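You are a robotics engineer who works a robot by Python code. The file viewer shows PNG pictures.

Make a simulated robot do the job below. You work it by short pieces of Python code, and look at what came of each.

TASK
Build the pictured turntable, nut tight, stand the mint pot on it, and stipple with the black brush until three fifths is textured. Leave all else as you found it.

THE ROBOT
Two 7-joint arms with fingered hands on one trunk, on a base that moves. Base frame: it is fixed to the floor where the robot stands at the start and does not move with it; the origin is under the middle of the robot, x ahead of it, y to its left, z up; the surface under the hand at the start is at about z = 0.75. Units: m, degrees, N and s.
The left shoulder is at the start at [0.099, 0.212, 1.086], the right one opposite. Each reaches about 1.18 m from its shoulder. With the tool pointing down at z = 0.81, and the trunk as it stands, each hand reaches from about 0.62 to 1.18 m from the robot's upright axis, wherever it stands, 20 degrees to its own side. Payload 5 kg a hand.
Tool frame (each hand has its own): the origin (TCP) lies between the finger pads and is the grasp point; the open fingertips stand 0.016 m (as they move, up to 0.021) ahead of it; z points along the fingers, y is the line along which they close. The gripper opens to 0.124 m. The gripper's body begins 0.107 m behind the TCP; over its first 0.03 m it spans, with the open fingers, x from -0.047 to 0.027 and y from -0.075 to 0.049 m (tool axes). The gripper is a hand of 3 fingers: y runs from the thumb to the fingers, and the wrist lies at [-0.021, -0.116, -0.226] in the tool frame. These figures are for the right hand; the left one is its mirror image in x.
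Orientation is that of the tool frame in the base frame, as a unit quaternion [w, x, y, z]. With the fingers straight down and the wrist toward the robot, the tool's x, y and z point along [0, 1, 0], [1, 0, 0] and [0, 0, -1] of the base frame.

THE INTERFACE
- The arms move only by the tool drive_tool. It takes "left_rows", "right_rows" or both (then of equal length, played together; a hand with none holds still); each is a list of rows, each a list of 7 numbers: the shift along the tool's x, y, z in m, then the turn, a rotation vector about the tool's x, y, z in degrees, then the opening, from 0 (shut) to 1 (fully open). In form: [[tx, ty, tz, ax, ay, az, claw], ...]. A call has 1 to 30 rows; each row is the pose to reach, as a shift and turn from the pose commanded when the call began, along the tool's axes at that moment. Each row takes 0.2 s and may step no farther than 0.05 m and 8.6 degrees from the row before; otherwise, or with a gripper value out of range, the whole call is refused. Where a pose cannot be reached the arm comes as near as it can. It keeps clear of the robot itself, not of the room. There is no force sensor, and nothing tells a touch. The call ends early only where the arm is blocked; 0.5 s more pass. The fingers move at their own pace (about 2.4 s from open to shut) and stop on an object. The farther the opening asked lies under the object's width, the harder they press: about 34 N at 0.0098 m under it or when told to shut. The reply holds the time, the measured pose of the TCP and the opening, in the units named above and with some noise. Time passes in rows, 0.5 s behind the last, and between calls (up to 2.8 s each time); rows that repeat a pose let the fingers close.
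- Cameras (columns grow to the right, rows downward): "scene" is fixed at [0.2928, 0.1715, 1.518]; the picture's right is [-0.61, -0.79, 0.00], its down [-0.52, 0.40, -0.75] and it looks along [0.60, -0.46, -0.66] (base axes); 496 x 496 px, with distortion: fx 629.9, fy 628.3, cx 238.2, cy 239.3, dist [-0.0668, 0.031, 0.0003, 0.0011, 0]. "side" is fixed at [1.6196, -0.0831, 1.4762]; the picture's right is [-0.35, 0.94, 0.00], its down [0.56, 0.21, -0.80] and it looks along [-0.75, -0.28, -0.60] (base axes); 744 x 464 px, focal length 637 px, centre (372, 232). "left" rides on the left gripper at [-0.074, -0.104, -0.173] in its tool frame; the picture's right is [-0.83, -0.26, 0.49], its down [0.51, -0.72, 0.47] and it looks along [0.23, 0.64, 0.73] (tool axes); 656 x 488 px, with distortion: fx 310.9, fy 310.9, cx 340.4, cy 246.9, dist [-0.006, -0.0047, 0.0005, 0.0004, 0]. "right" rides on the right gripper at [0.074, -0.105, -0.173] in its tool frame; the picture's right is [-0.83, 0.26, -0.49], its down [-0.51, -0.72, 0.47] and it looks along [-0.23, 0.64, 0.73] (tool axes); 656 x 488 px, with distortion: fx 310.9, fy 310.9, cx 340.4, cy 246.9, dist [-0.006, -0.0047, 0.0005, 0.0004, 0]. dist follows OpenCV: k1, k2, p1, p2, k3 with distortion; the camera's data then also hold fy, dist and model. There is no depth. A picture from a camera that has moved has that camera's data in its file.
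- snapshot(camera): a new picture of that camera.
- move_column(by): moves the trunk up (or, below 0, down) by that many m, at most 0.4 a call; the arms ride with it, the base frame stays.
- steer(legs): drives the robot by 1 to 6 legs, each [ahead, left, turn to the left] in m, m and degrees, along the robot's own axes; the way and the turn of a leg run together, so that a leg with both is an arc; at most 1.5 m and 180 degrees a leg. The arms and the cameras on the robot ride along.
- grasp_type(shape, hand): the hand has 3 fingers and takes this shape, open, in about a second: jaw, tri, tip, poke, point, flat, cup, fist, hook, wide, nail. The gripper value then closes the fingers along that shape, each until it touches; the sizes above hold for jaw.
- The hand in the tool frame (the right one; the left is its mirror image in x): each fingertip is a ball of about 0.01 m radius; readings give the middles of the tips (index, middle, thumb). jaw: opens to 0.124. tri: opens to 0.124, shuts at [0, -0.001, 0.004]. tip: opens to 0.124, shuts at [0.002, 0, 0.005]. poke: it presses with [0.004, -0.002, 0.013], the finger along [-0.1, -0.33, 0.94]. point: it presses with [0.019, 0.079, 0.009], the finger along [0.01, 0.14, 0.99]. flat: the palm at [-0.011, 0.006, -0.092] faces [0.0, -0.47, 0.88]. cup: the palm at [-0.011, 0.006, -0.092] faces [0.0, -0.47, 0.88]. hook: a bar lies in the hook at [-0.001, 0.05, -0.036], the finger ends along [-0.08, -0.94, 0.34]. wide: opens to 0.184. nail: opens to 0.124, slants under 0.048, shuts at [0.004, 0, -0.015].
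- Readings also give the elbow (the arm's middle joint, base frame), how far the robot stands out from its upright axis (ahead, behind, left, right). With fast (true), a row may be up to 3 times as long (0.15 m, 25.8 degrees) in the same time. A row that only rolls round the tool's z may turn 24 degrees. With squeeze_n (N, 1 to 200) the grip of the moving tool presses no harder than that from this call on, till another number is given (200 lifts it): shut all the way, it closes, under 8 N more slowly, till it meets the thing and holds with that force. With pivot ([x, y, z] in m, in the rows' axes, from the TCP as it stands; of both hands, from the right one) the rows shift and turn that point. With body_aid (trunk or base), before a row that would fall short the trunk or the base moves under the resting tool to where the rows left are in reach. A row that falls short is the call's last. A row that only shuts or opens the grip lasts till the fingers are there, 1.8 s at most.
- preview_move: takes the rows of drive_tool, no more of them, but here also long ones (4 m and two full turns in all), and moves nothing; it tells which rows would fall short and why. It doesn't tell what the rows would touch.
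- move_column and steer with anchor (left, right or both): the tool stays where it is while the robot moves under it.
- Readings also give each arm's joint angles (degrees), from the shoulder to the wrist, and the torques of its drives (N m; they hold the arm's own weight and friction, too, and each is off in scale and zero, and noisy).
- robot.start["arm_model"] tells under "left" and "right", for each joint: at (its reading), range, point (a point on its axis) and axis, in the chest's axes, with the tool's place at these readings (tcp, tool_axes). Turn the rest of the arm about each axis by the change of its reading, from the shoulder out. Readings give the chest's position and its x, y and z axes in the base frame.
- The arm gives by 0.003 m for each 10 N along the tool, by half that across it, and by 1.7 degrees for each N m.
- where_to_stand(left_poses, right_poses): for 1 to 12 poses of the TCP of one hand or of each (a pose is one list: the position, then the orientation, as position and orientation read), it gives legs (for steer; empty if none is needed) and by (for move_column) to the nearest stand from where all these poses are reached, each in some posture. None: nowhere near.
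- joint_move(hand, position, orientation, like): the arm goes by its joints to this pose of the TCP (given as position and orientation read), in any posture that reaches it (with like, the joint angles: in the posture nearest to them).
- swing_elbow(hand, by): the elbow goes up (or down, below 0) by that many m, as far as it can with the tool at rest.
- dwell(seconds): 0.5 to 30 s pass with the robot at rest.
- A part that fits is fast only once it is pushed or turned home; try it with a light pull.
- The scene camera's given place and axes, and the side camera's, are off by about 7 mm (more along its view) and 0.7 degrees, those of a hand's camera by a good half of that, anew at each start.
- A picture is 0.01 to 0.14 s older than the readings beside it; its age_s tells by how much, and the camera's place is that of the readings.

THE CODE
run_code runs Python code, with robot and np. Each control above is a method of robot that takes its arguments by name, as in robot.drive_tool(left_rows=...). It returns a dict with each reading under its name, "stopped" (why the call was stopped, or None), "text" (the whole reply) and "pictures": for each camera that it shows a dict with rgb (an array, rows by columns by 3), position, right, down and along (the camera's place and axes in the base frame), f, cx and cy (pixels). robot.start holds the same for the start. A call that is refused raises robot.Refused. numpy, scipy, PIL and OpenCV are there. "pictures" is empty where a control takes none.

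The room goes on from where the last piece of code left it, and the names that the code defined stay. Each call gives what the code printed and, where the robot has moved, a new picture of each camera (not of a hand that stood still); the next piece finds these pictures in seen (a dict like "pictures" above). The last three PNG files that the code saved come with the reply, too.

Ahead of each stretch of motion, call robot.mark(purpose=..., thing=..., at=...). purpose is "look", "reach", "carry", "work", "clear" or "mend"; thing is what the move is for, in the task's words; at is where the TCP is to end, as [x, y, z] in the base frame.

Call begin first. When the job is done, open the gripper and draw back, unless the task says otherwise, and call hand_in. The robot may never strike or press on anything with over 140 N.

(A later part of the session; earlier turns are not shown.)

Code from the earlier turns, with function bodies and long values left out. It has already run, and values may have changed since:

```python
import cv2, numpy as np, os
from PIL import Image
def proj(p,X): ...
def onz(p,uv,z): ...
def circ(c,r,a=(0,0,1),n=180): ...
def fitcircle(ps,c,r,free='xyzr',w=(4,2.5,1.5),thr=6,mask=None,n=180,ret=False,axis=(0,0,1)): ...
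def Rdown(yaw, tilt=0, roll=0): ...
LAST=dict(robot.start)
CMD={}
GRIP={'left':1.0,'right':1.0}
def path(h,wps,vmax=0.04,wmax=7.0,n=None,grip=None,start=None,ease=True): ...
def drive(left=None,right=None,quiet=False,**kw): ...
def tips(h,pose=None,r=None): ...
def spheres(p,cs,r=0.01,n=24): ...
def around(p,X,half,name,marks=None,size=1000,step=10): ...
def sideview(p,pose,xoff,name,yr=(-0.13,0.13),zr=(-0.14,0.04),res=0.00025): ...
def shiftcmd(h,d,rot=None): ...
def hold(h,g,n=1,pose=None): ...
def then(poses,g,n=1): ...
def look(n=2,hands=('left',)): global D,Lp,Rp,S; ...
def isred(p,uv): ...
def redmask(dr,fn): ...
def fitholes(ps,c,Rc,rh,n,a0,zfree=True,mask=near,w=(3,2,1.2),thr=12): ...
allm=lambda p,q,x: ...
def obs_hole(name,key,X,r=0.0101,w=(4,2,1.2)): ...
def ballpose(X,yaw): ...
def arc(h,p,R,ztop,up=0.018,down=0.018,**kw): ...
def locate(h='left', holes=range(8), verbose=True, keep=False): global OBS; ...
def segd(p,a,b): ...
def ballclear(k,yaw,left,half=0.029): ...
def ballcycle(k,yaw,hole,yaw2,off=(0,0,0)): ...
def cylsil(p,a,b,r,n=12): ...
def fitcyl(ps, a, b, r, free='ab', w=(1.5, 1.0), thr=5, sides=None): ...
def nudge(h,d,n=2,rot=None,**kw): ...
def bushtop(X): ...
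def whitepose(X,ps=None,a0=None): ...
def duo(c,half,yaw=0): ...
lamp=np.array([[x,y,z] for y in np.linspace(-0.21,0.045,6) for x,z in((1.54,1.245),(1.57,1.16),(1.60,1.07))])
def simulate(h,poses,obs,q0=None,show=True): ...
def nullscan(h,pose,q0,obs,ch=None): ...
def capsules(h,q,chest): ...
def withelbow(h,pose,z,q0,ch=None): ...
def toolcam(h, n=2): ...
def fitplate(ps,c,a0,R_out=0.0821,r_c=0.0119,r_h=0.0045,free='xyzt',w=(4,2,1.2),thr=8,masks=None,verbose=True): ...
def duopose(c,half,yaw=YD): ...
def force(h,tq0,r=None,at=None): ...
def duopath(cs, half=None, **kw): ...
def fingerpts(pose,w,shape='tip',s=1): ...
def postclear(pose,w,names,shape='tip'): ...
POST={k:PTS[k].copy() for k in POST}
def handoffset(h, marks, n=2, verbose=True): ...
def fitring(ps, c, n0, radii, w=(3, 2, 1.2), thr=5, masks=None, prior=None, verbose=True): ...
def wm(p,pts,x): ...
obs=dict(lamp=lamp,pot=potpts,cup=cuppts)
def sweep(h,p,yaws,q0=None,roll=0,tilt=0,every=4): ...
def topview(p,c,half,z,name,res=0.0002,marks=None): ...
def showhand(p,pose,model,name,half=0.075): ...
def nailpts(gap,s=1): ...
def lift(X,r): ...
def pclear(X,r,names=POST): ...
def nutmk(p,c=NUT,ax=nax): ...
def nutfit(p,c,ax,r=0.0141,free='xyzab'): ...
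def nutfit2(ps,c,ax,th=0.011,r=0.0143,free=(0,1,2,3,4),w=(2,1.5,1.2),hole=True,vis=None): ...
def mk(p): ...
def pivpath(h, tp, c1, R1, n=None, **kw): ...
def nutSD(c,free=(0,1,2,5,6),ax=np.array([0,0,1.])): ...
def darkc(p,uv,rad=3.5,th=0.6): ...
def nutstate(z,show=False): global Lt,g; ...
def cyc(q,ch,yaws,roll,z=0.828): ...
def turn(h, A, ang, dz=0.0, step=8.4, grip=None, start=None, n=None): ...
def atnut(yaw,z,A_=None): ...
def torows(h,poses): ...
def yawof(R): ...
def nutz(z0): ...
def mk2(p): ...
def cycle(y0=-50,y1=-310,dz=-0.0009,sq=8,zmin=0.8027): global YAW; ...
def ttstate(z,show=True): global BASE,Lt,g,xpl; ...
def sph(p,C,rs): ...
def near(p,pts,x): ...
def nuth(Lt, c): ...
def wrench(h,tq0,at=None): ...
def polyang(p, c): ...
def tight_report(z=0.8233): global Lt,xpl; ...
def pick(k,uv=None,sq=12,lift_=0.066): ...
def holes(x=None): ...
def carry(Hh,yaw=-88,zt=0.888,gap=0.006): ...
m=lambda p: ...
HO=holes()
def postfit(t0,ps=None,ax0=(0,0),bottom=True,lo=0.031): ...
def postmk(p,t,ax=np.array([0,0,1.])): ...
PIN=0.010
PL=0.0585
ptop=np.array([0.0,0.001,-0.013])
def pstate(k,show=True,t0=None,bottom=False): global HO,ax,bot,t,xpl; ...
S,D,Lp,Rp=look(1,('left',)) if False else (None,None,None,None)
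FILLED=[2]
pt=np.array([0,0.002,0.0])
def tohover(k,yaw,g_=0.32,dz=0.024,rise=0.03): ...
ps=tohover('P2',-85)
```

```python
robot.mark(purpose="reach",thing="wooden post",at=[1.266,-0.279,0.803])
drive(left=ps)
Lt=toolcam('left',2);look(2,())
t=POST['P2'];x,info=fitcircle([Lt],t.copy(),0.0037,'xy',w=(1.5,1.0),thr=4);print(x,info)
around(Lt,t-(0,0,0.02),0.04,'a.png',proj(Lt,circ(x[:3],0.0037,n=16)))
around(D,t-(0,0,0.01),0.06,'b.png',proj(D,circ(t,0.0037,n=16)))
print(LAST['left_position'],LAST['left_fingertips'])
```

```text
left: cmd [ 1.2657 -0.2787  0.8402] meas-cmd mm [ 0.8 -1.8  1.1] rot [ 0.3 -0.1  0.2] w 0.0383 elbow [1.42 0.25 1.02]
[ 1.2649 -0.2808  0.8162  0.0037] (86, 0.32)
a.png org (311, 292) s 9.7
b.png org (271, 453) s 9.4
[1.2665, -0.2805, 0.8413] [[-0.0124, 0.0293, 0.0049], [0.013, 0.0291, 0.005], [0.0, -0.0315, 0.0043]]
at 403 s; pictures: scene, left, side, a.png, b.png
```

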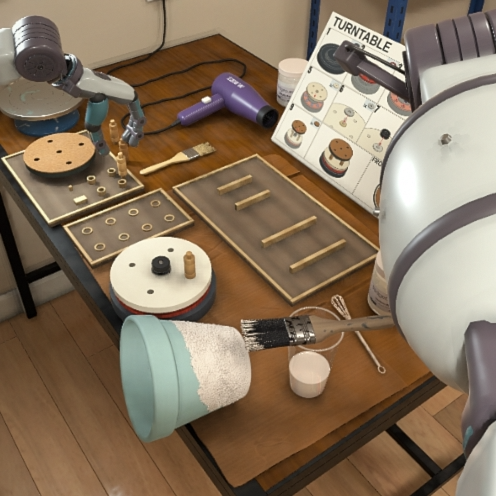

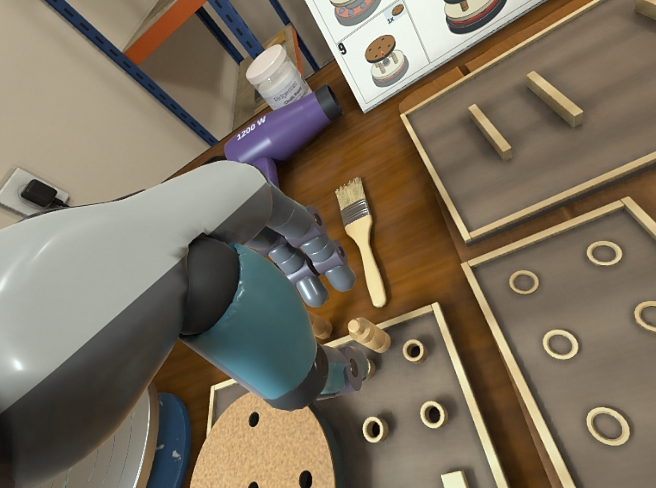

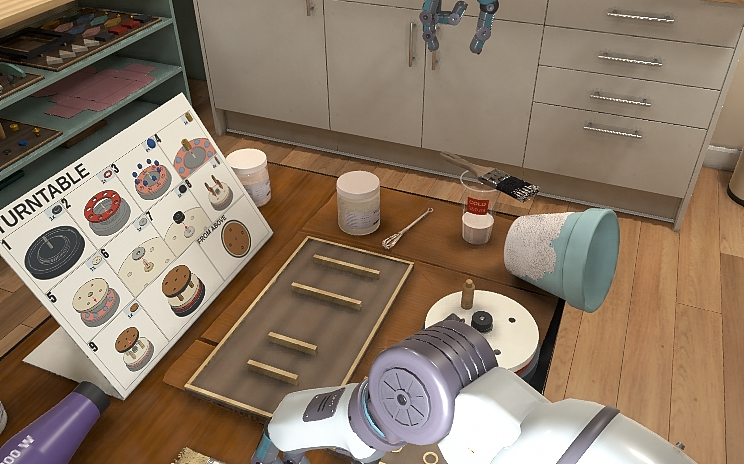

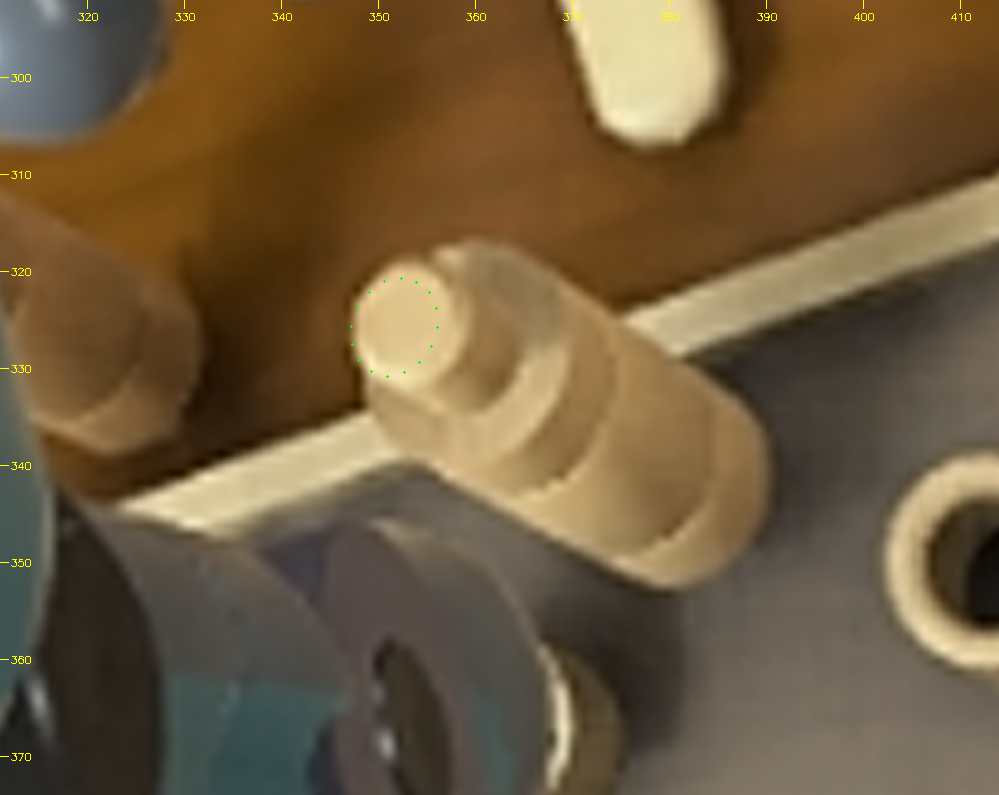

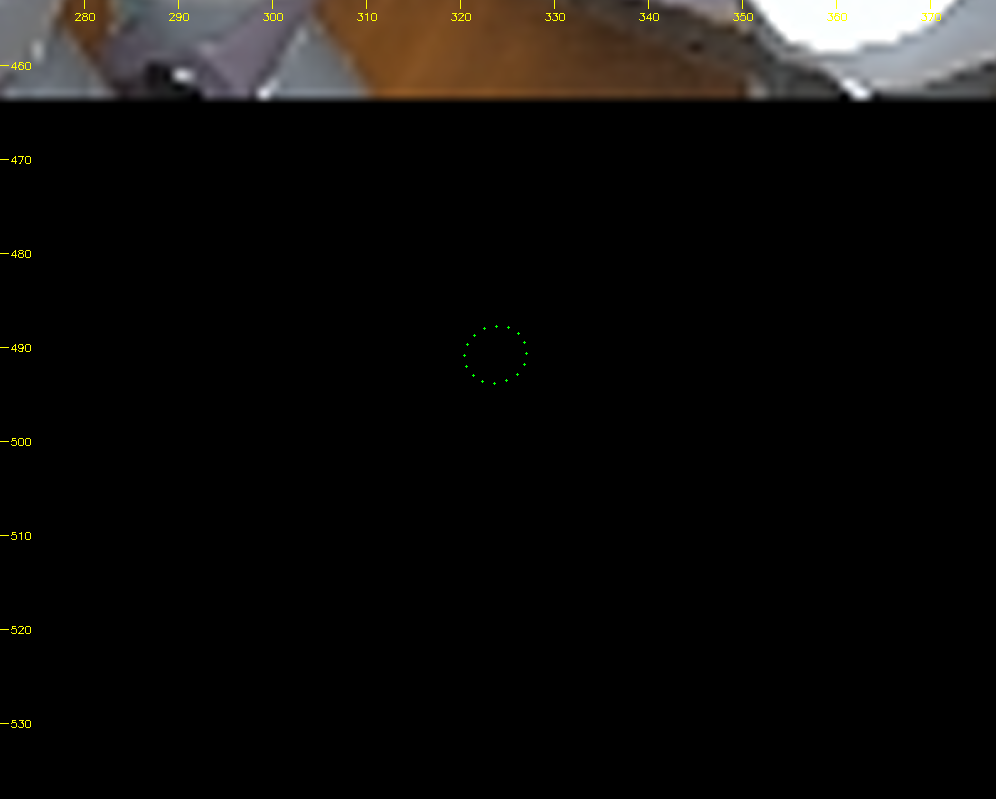

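```python
def pick(k,uv,sq=10,lift_=0.07,dep=0.013):
    P0,R0=CMD['left'];t=POST[k].copy();dz=LAST['left_position'][2]-P0[2]
    z=t[2]-np.clip(dz,-0.001,0.001)
    x=onz(Lt,np.array(uv,float),z)
    print('top',np.round(x[:3],4),'was',t);assert np.hypot(*(x[:2]-t[:2]))<0.006
    Gp=np.r_[x[:2],z-dep]-R0@pt
    dn=path('left',[(np.r_[Gp[:2],P0[2]-0.008],R0),(Gp,R0)],vmax=0.012)
    drive(left=then(dn,0.0,1),squeeze_n=sq);print(LAST['left_fingertips'])
    return Gp,R0
Gp,R0=pick('P2',(353.3,326.0))
Lt=toolcam('left',1);around(Lt,Gp-(0,0,0.01),0.04,'a.png')
```

```text
top [ 1.2641 -0.2805  0.8152] was [ 1.2659 -0.2807  0.8162]
left: cmd [ 1.2639 -0.2785  0.8022] meas-cmd mm [0.4 0.7 2.6] rot [ 0.2 -0.2  0.3] w 0.0063 elbow [1.42 0.26 1.01]
[[-0.0117, 0.0095, 0.0046], [0.0124, 0.0129, 0.0055], [-0.0012, -0.014, 0.0028]]
a.png org (283, 276) s 8.6
at 406 s; pictures: scene, left, side, a.png
```

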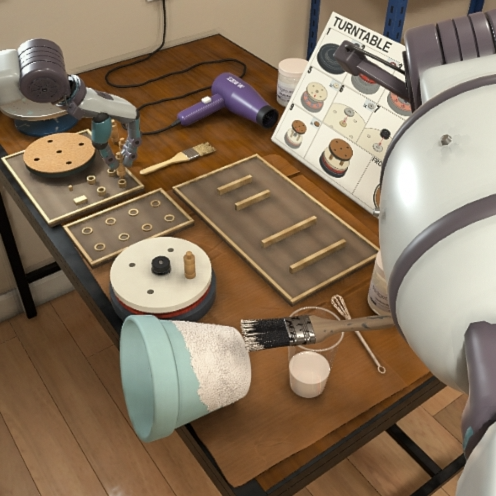

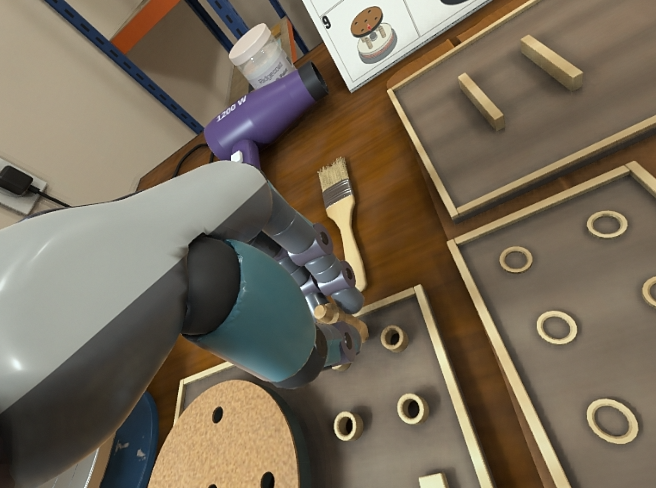

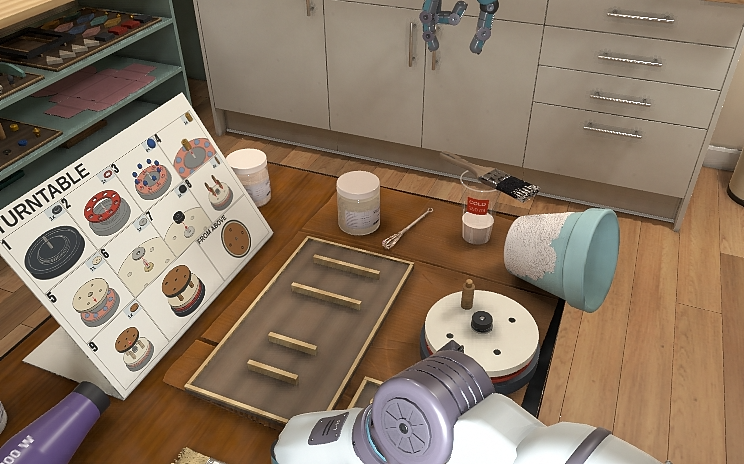

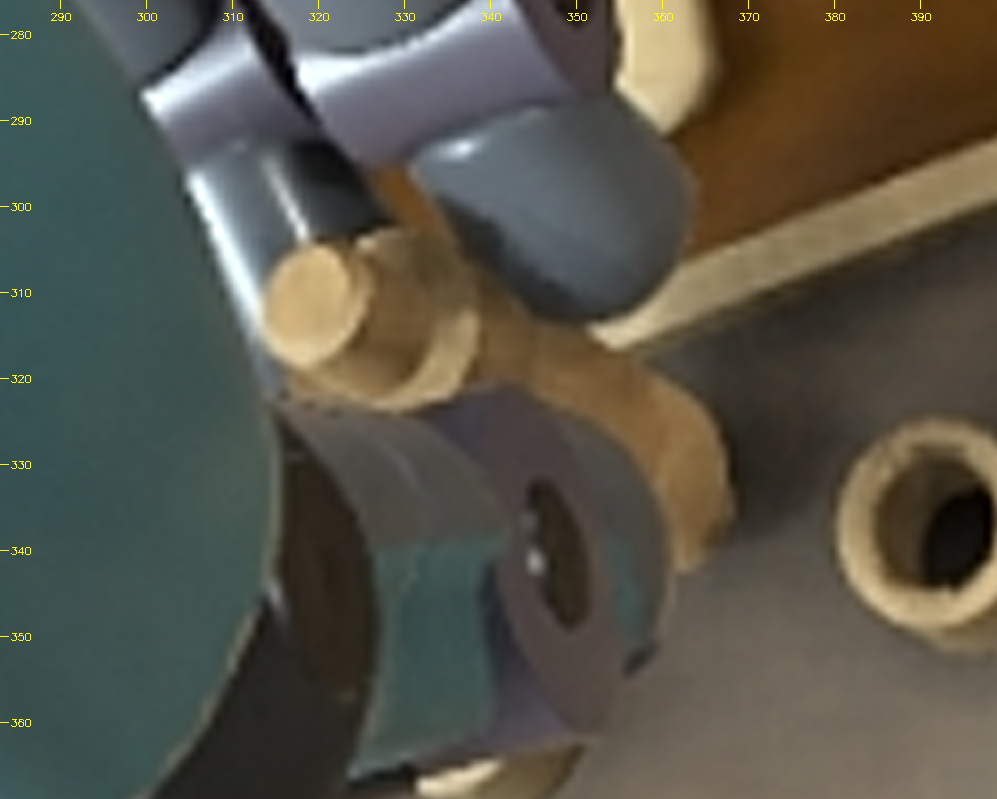

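```python
x=onz(Lt,np.array((319.5,311.0)),Gp[2]+0.0115);ptop=R0.T@(x-Gp);print(ptop)
def liftcarry(k,yaw=-88,zt=0.905,gap=0.006):
    Hh=HO[k];R=Rdown(yaw);T=Hh+(0,0,gap+PL)-R@ptop;P0,R0=CMD['left'];d=(T-P0)[:2];d/=np.linalg.norm(d)
    up=[(P0+(0,0,z),R0,0.0) for z in (0.003,0.009,0.018)]
    a=P0[:2]+0.035*d;b=T[:2]-0.03*d
    ps=up+path('left',[(P0+(0,0,0.05),R0),((a[0],a[1],zt-0.012),None),(np.r_[(a+b)/2,zt],None),((b[0],b[1],zt-0.012),R),(T+(0,0,0.012),R),(T,R)],vmax=0.036,start=(up[-1][0],R0),grip=0.0)
    simulate('left',ps,obs)
    for p,R_,g in ps: print(p.round(3),'bottom z %.3f'%((p+R_@ptop)[2]-PL))
    return ps,T
ps,T=liftcarry(1,zt=0.895)
print(HO)
```

```text
[ 0.0035  0.0034 -0.0115]
left q [ 48.  33. -45. 129.  12. -97.  56.] err 0.0002 elbow [1.28 0.19 0.91] xmax 1.43 {'lamp': 0.119, 'pot': 0.062, 'cup': 0.17}
[ 1.264 -0.278  0.805] bottom z 0.758
[ 1.264 -0.278  0.811] bottom z 0.764
[ 1.264 -0.278  0.82 ] bottom z 0.773
[ 1.264 -0.278  0.834] bottom z 0.787
[ 1.258 -0.276  0.865] bottom z 0.818
[ 1.233 -0.266  0.883] bottom z 0.836
[ 1.203 -0.254  0.888] bottom z 0.841
[ 1.173 -0.241  0.891] bottom z 0.844
[ 1.143 -0.229  0.893] bottom z 0.846
[ 1.112 -0.216  0.895] bottom z 0.848
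[ 1.082 -0.204  0.895] bottom z 0.848
[ 1.051 -0.191  0.894] bottom z 0.847
[ 1.021 -0.179  0.893] bottom z 0.846
[ 0.991 -0.166  0.89 ] bottom z 0.843
[ 0.96  -0.154  0.887] bottom z 0.840
[ 0.93  -0.142  0.882] bottom z 0.835
[ 0.908 -0.132  0.868] bottom z 0.821
[ 0.908 -0.132  0.858] bottom z 0.811
[array([ 0.9816, -0.1433,  0.8049]), array([ 0.9113, -0.1357,  0.8049]), array([ 0.9037, -0.206 ,  0.8049]), array([ 0.974 , -0.2136,  0.8049])]
at 406 s; pictures: none, as the robot has not moved
```

```python
ptop=np.array([0.002,0.0018,-0.0125])
import io,contextlib
with contextlib.redirect_stdout(io.StringIO()): ps,T=liftcarry(1,zt=0.895)
robot.mark(purpose="carry",thing="wooden post",at=[float(T[0]),float(T[1]),float(T[2]-0.016)])
drive(left=ps)
pstate(1,bottom=True);print(LAST['left_fingertips'])
```

```text
left: cmd [ 0.9092 -0.134   0.8569] meas-cmd mm [-1.2  0.3  0.5] rot [ 0.  -0.1  0.5] w 0.0078 elbow [1.27 0.19 0.91]
top [ 0.9112 -0.1352  0.8705] tilt [ 0.6 -0.8] bot-hole mm [-0.8  1.3  7. ] (113, 0.2) plate [ 0.9428 -0.1747  0.805 ] 38.8
a.png org (118, 251) s 17.0
b.png org (484, 277) s 16.1
[[-0.0114, 0.0092, 0.0042], [0.0129, 0.0143, 0.004], [0.0001, -0.0149, 0.0033]]
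at 410 s; pictures: scene, left, side, a.png, b.png
```

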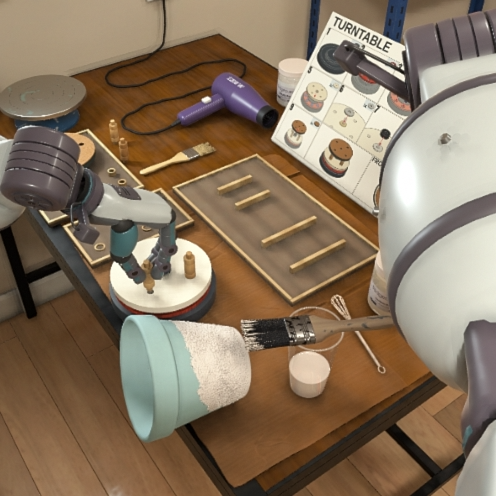

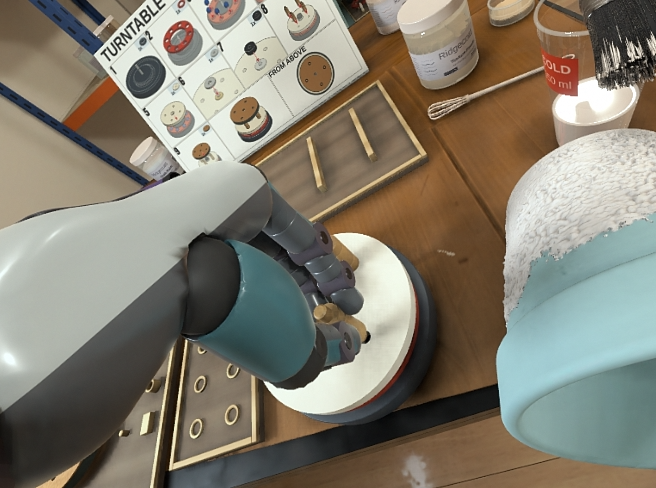

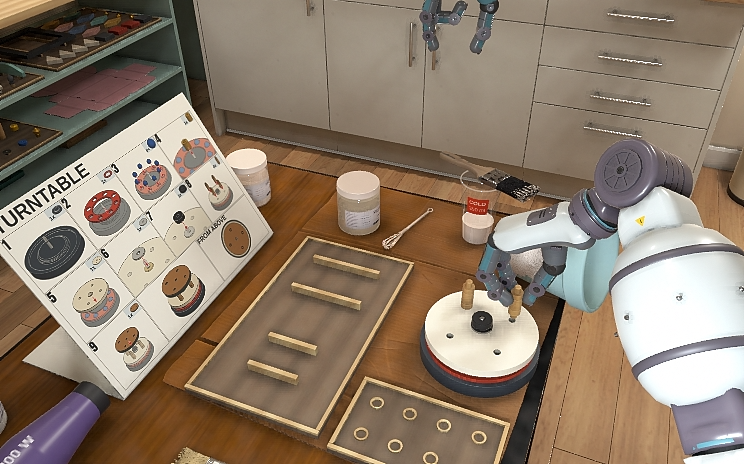

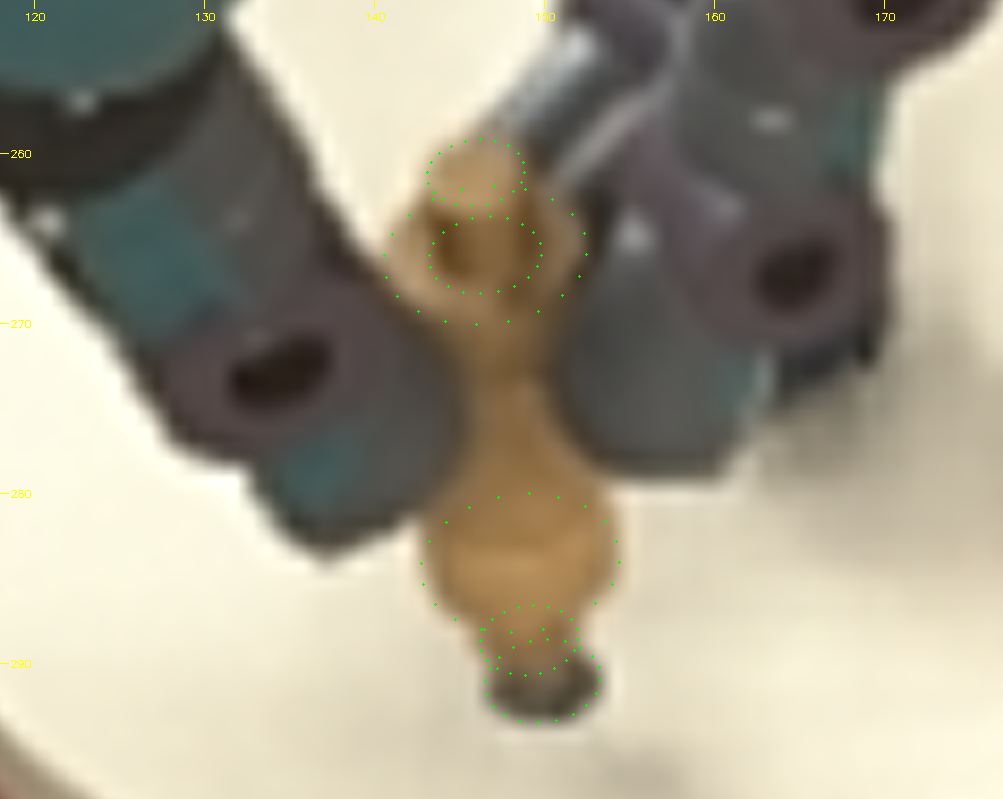

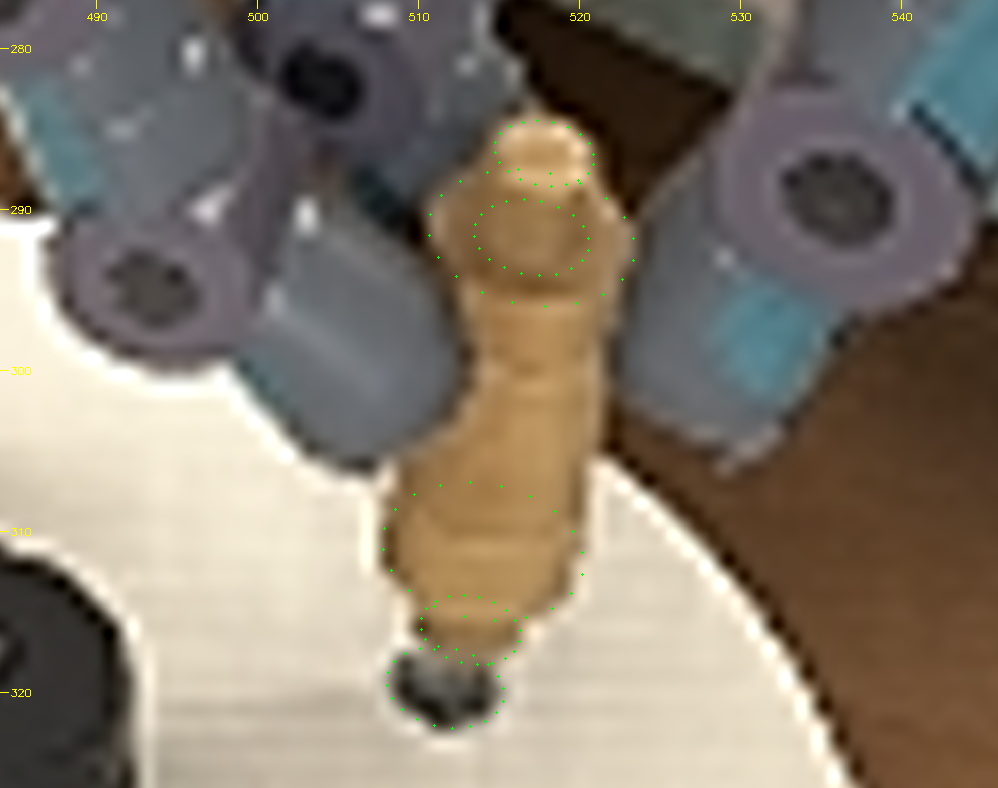

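```python
nudge('left',(0.0008,-0.0013,-0.005),n=2)
pstate(1,bottom=True);tq0=np.array(LAST['left_joint torques'])
```

```text
left: cmd [ 0.91   -0.1353  0.8519] meas-cmd mm [-2.3 -0.6  0.1] rot [ 0.  -0.1  0.3] w 0.008 elbow [1.28 0.19 0.92]
top [ 0.9116 -0.136   0.8651] tilt [-3.4 -0.6] bot-hole mm [3.5 0.3 1.5] (110, 0.11) plate [ 0.943  -0.1746  0.8052] 38.9
a.png org (119, 253) s 17.0
b.png org (483, 279) s 16.1
at 411 s; pictures: scene, left, side, a.png, b.png
```

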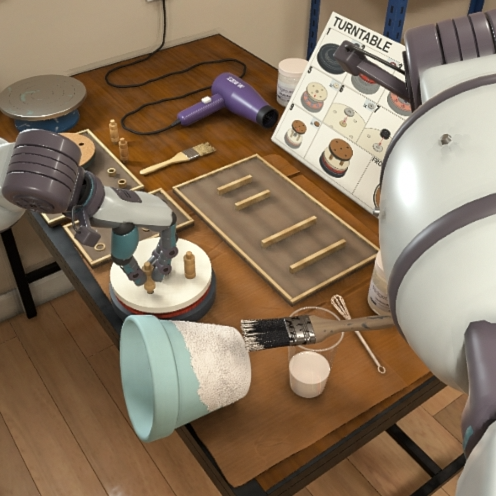

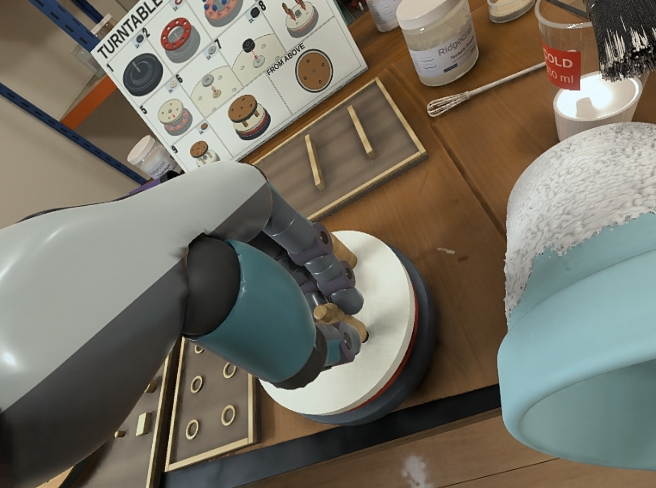

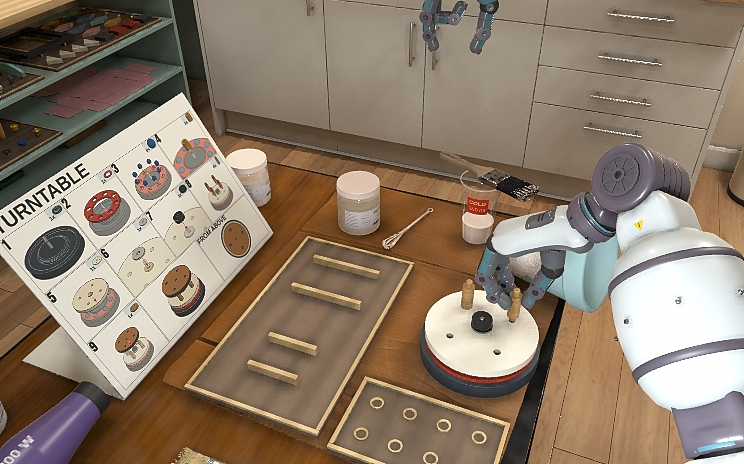

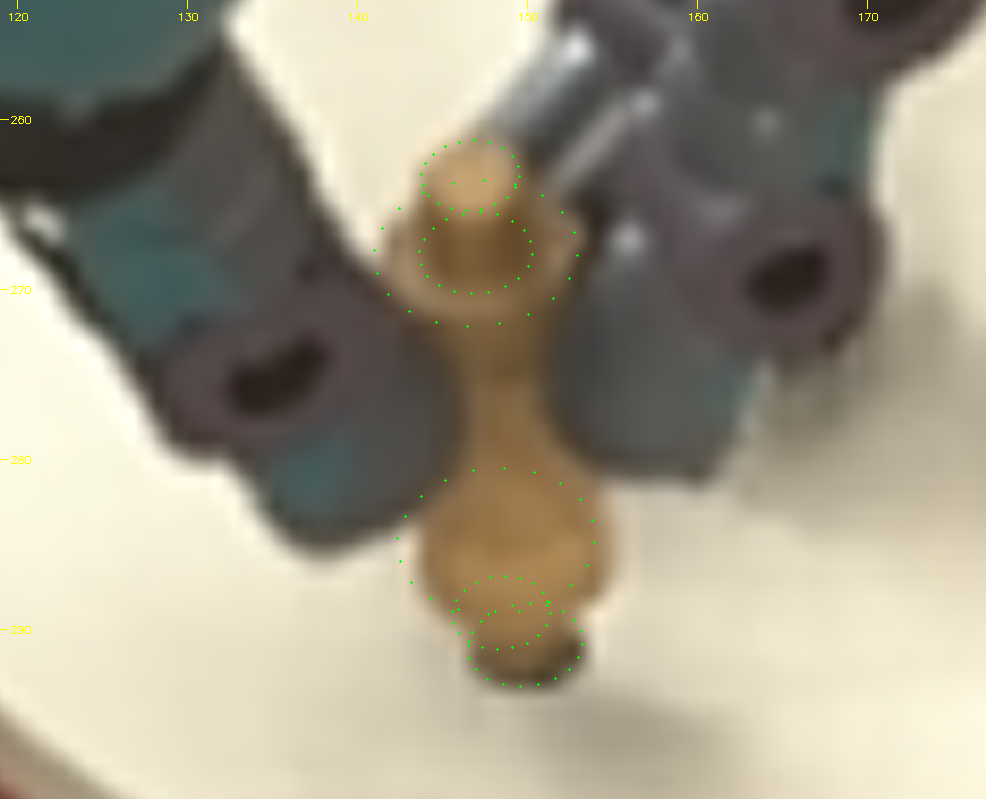

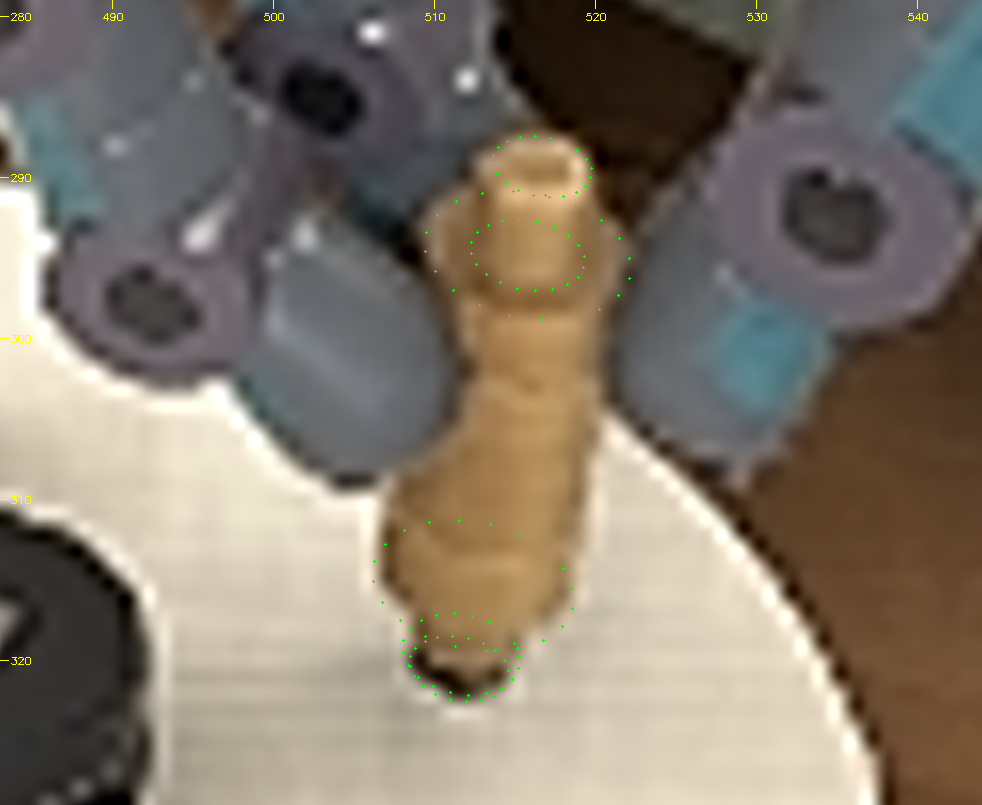

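```python
robot.mark(purpose="work",thing="wooden post",at=[0.910,-0.1355,0.837])
P0,R0=CMD['left']
drive(left=[(P0+(0.0002,-0.0003,-z),R0,0.0) for z in (0.003,0.006,0.009,0.012)])
print('F',force('left',tq0).round(1),LAST['left_fingertips'])
pstate(1,bottom=False)
```

```text
left: cmd [ 0.9102 -0.1356  0.8399] meas-cmd mm [-0.9 -0.5  1.4] rot [ 0.  -0.1  0.3] w 0.008 elbow [1.28 0.2  0.91]
F [0.8 0.6 0.2] [[-0.0126, 0.009, 0.0039], [0.0129, 0.0143, 0.004], [0.0001, -0.0149, 0.0033]]
top [ 0.9118 -0.1363  0.8532] tilt [-0.1 -0.1] bot-hole mm [ -0.4  -0.4 -10.3] (125, 0.2) plate [ 0.9431 -0.1753  0.805 ] 38.0
a.png org (120, 259) s 17.2
b.png org (482, 286) s 16.3
at 412 s; pictures: scene, left, side, a.png, b.png
```

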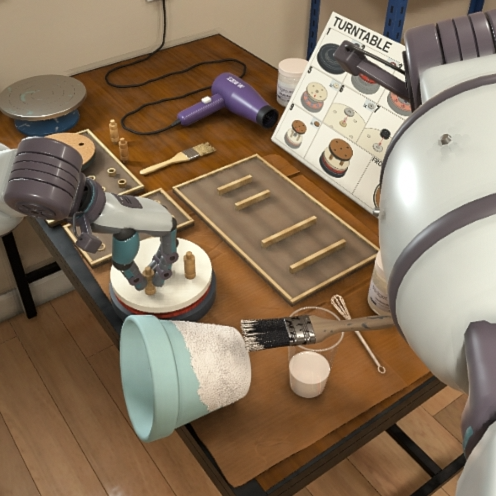

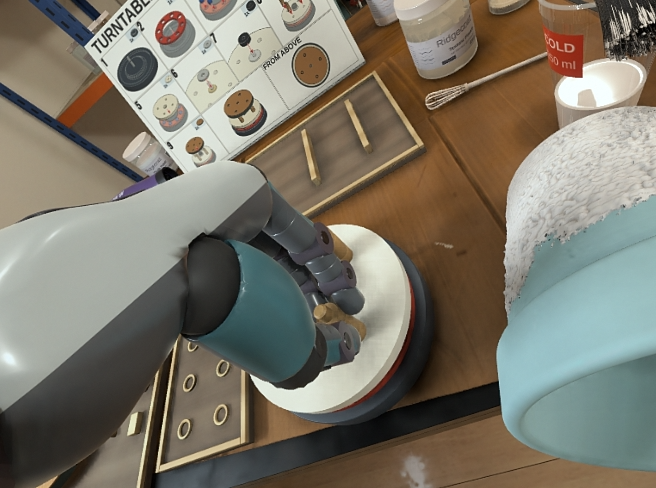

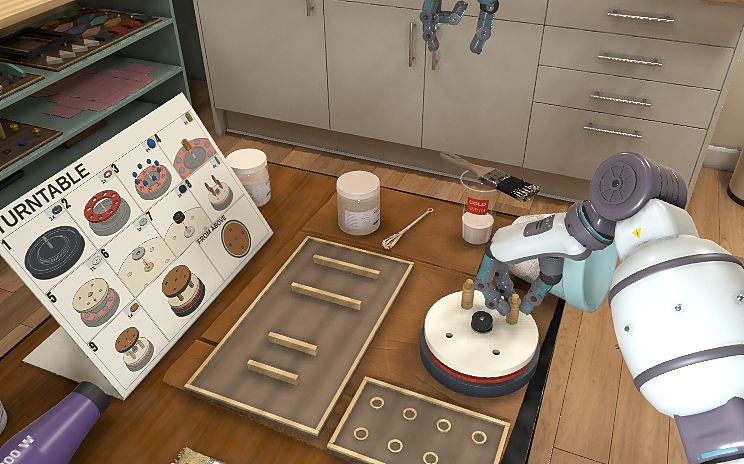

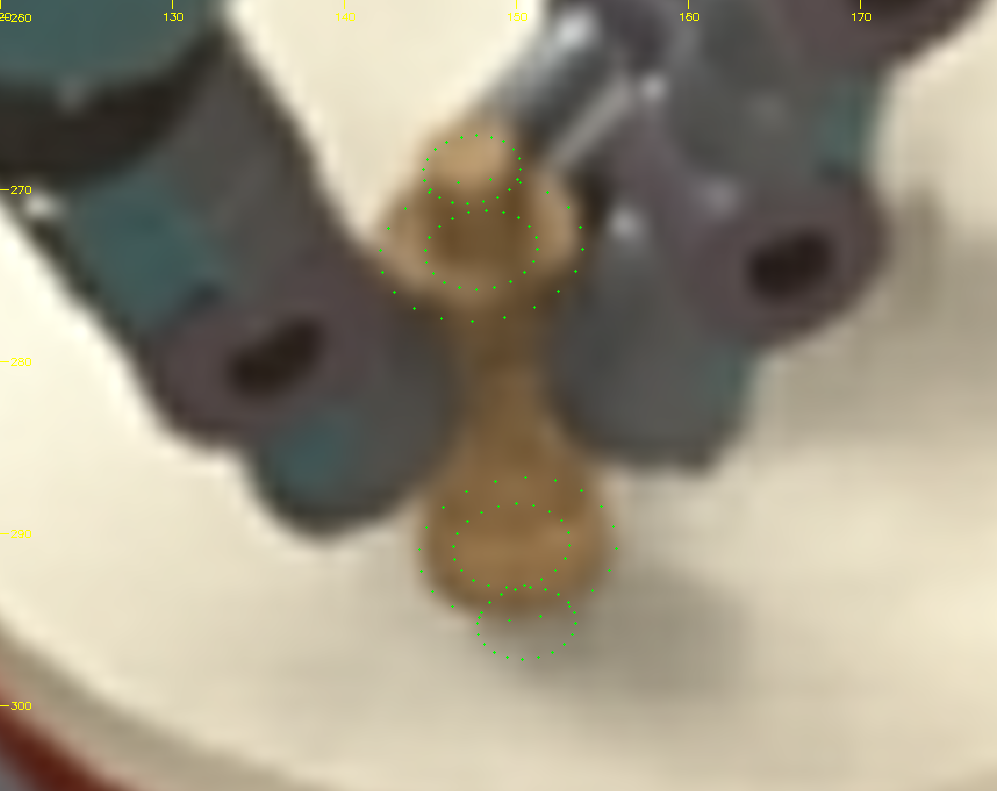

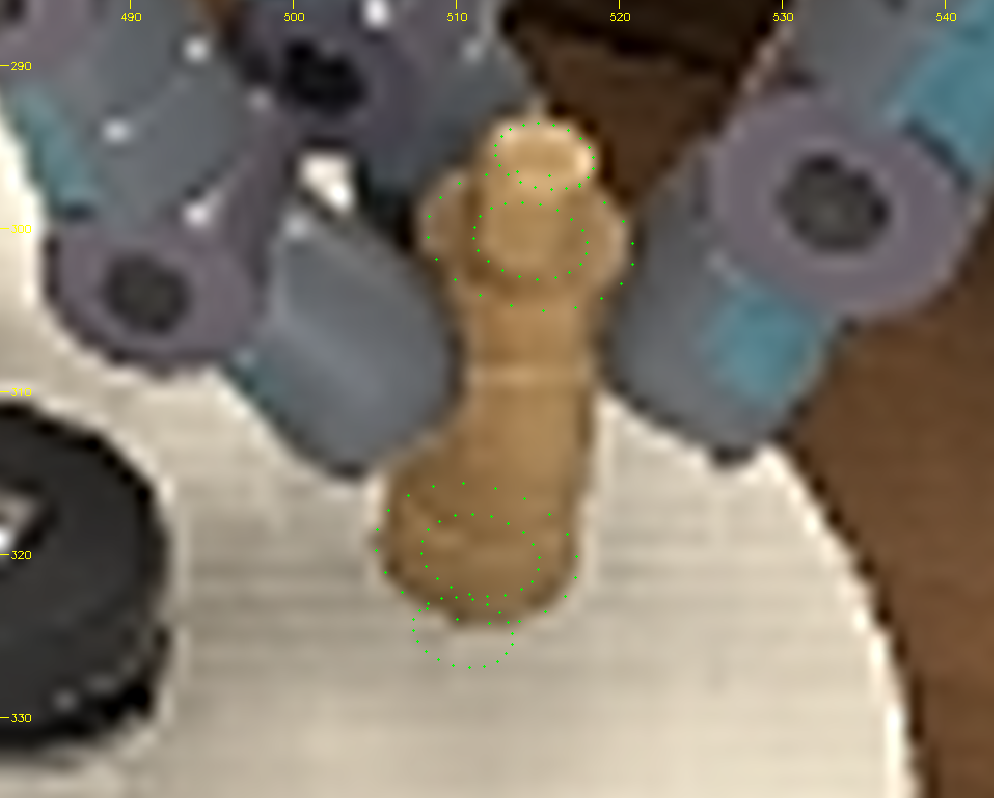

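```python
P0,R0=CMD['left']
drive(left=[(P0+(0,0,-z),R0,0.0) for z in (0.002,0.004,0.0055,0.0055)])
print('F',force('left',tq0).round(1),LAST['left_fingertips'])
pstate(1,bottom=False,t0=t)
```

```text
left: cmd [ 0.9102 -0.1356  0.8344] meas-cmd mm [-1.7  0.2  3.4] rot [-0.2 -0.2  0.3] w 0.008 elbow [1.28 0.2  0.91]
F [-0.8  0.2 -7.5] [[-0.0126, 0.009, 0.0039], [0.0129, 0.0143, 0.004], [0.0001, -0.0149, 0.0033]]
top [ 0.9114 -0.1362  0.8533] tilt [-0.5  0.2] bot-hole mm [  0.1  -0.2 -10.1] (123, 0.2) plate [ 0.9428 -0.1754  0.8049] 38.4
a.png org (120, 259) s 17.2
b.png org (482, 285) s 16.3
at 413 s; pictures: scene, side, a.png, b.png
```

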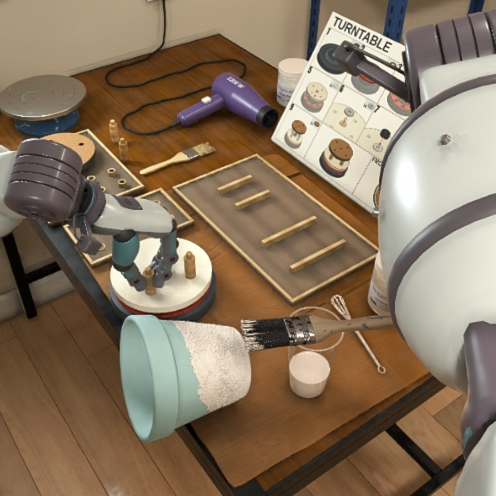

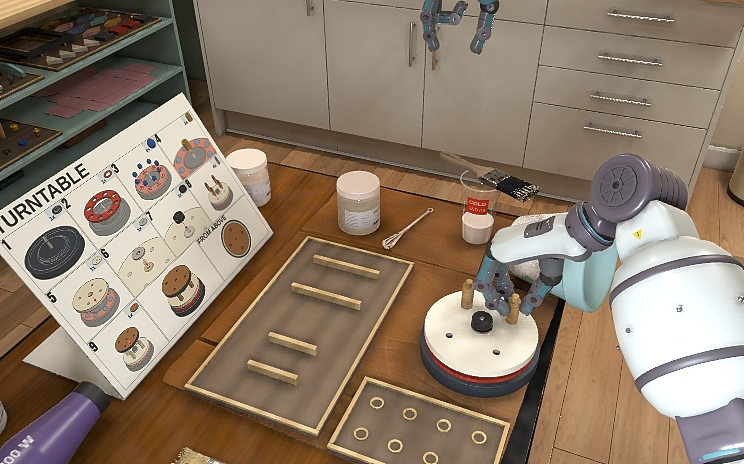

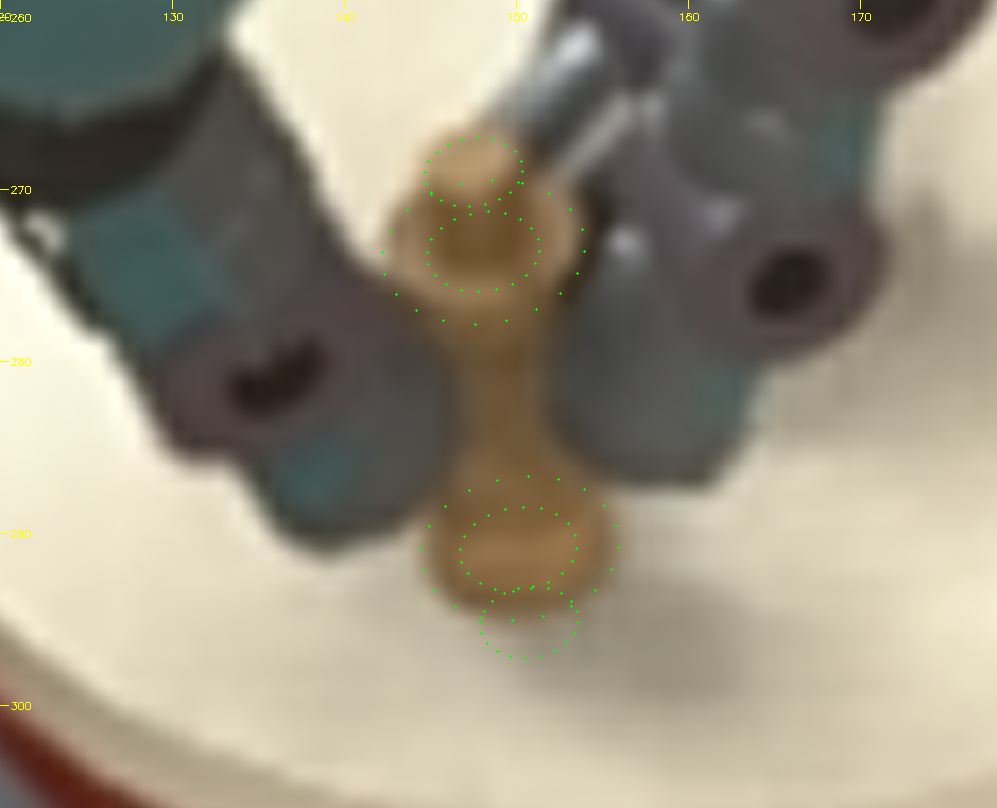

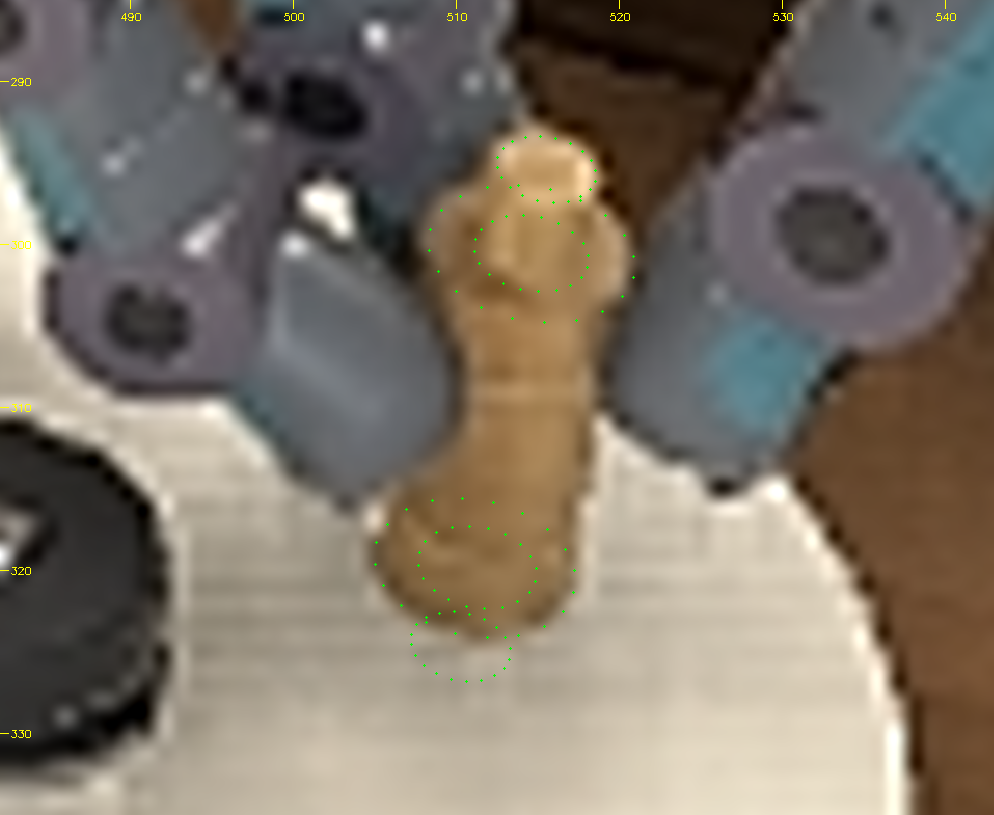

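```python
P1_,R0=CMD['left']
drive(left=[(P1_+(0,0,-z),R0,0.0) for z in (0.002,0.0035,0.0035)])
print('F',force('left',tq0).round(1),LAST['left_fingertips'])
pstate(1,show=False,bottom=False,t0=t);F1=force('left',tq0)
```

```text
left: cmd [ 0.9102 -0.1356  0.8309] meas-cmd mm [-1.7 -0.3  2.1] rot [-0.1 -0.2  0.3] w 0.008 elbow [1.28 0.2  0.91]
F [-0.4  0.  -3.9] [[-0.0126, 0.009, 0.0039], [0.0129, 0.0143, 0.004], [0.001, -0.014, 0.0024]]
top [ 0.9115 -0.1365  0.8536] tilt [ 0.4 -0.1] bot-hole mm [ -1.2  -0.5 -10.1] (119, 0.25) plate [ 0.9425 -0.1757  0.8052] 37.0
at 414 s; pictures: scene, left, side
```

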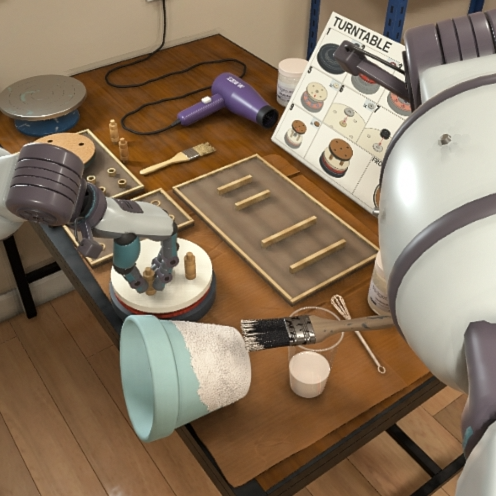

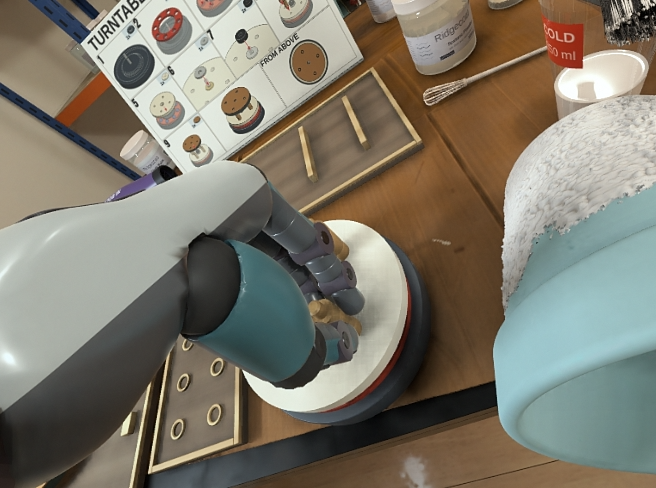

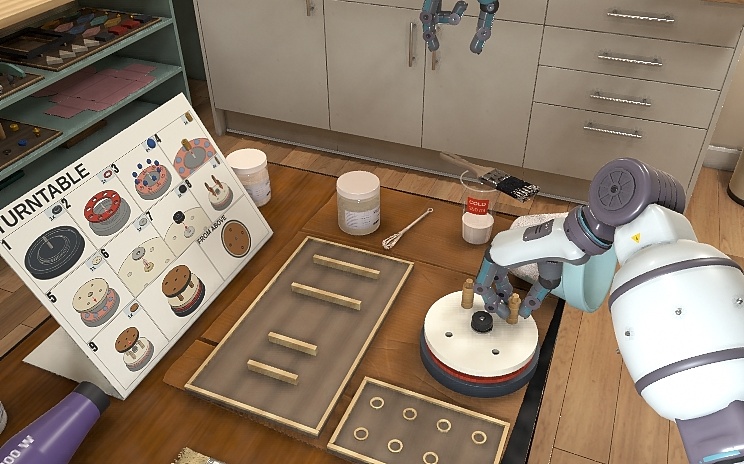

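```python
P1_,R0=CMD['left']
drive(left=[(P1_+(0,0,z),R0,0.0) for z in (0.003,0.006,0.0075)])
print('F',force('left',tq0).round(1),LAST['left_fingertips'])
pstate(1,show=True,bottom=False,t0=t+(0,0,0.002))
```

```text
left: cmd [ 0.9102 -0.1356  0.8384] meas-cmd mm [-0.7  0.9 -0.1] rot [-0.1 -0.2  0.4] w 0.0056 elbow [1.28 0.2  0.91]
F [-0.1 -0.1 -0. ] [[-0.0126, 0.009, 0.0039], [0.0121, 0.0129, 0.005], [-0.0001, -0.013, 0.003]]
top [ 0.9103 -0.1362  0.8577] tilt [-1.1 -0.8] bot-hole mm [-0.3  0.5 -5.7] (93, 0.15) plate [ 0.942  -0.1755  0.8049] 37.3
a.png org (120, 257) s 17.1
b.png org (482, 283) s 16.2
at 415 s; pictures: scene, left, side, a.png, b.png
```

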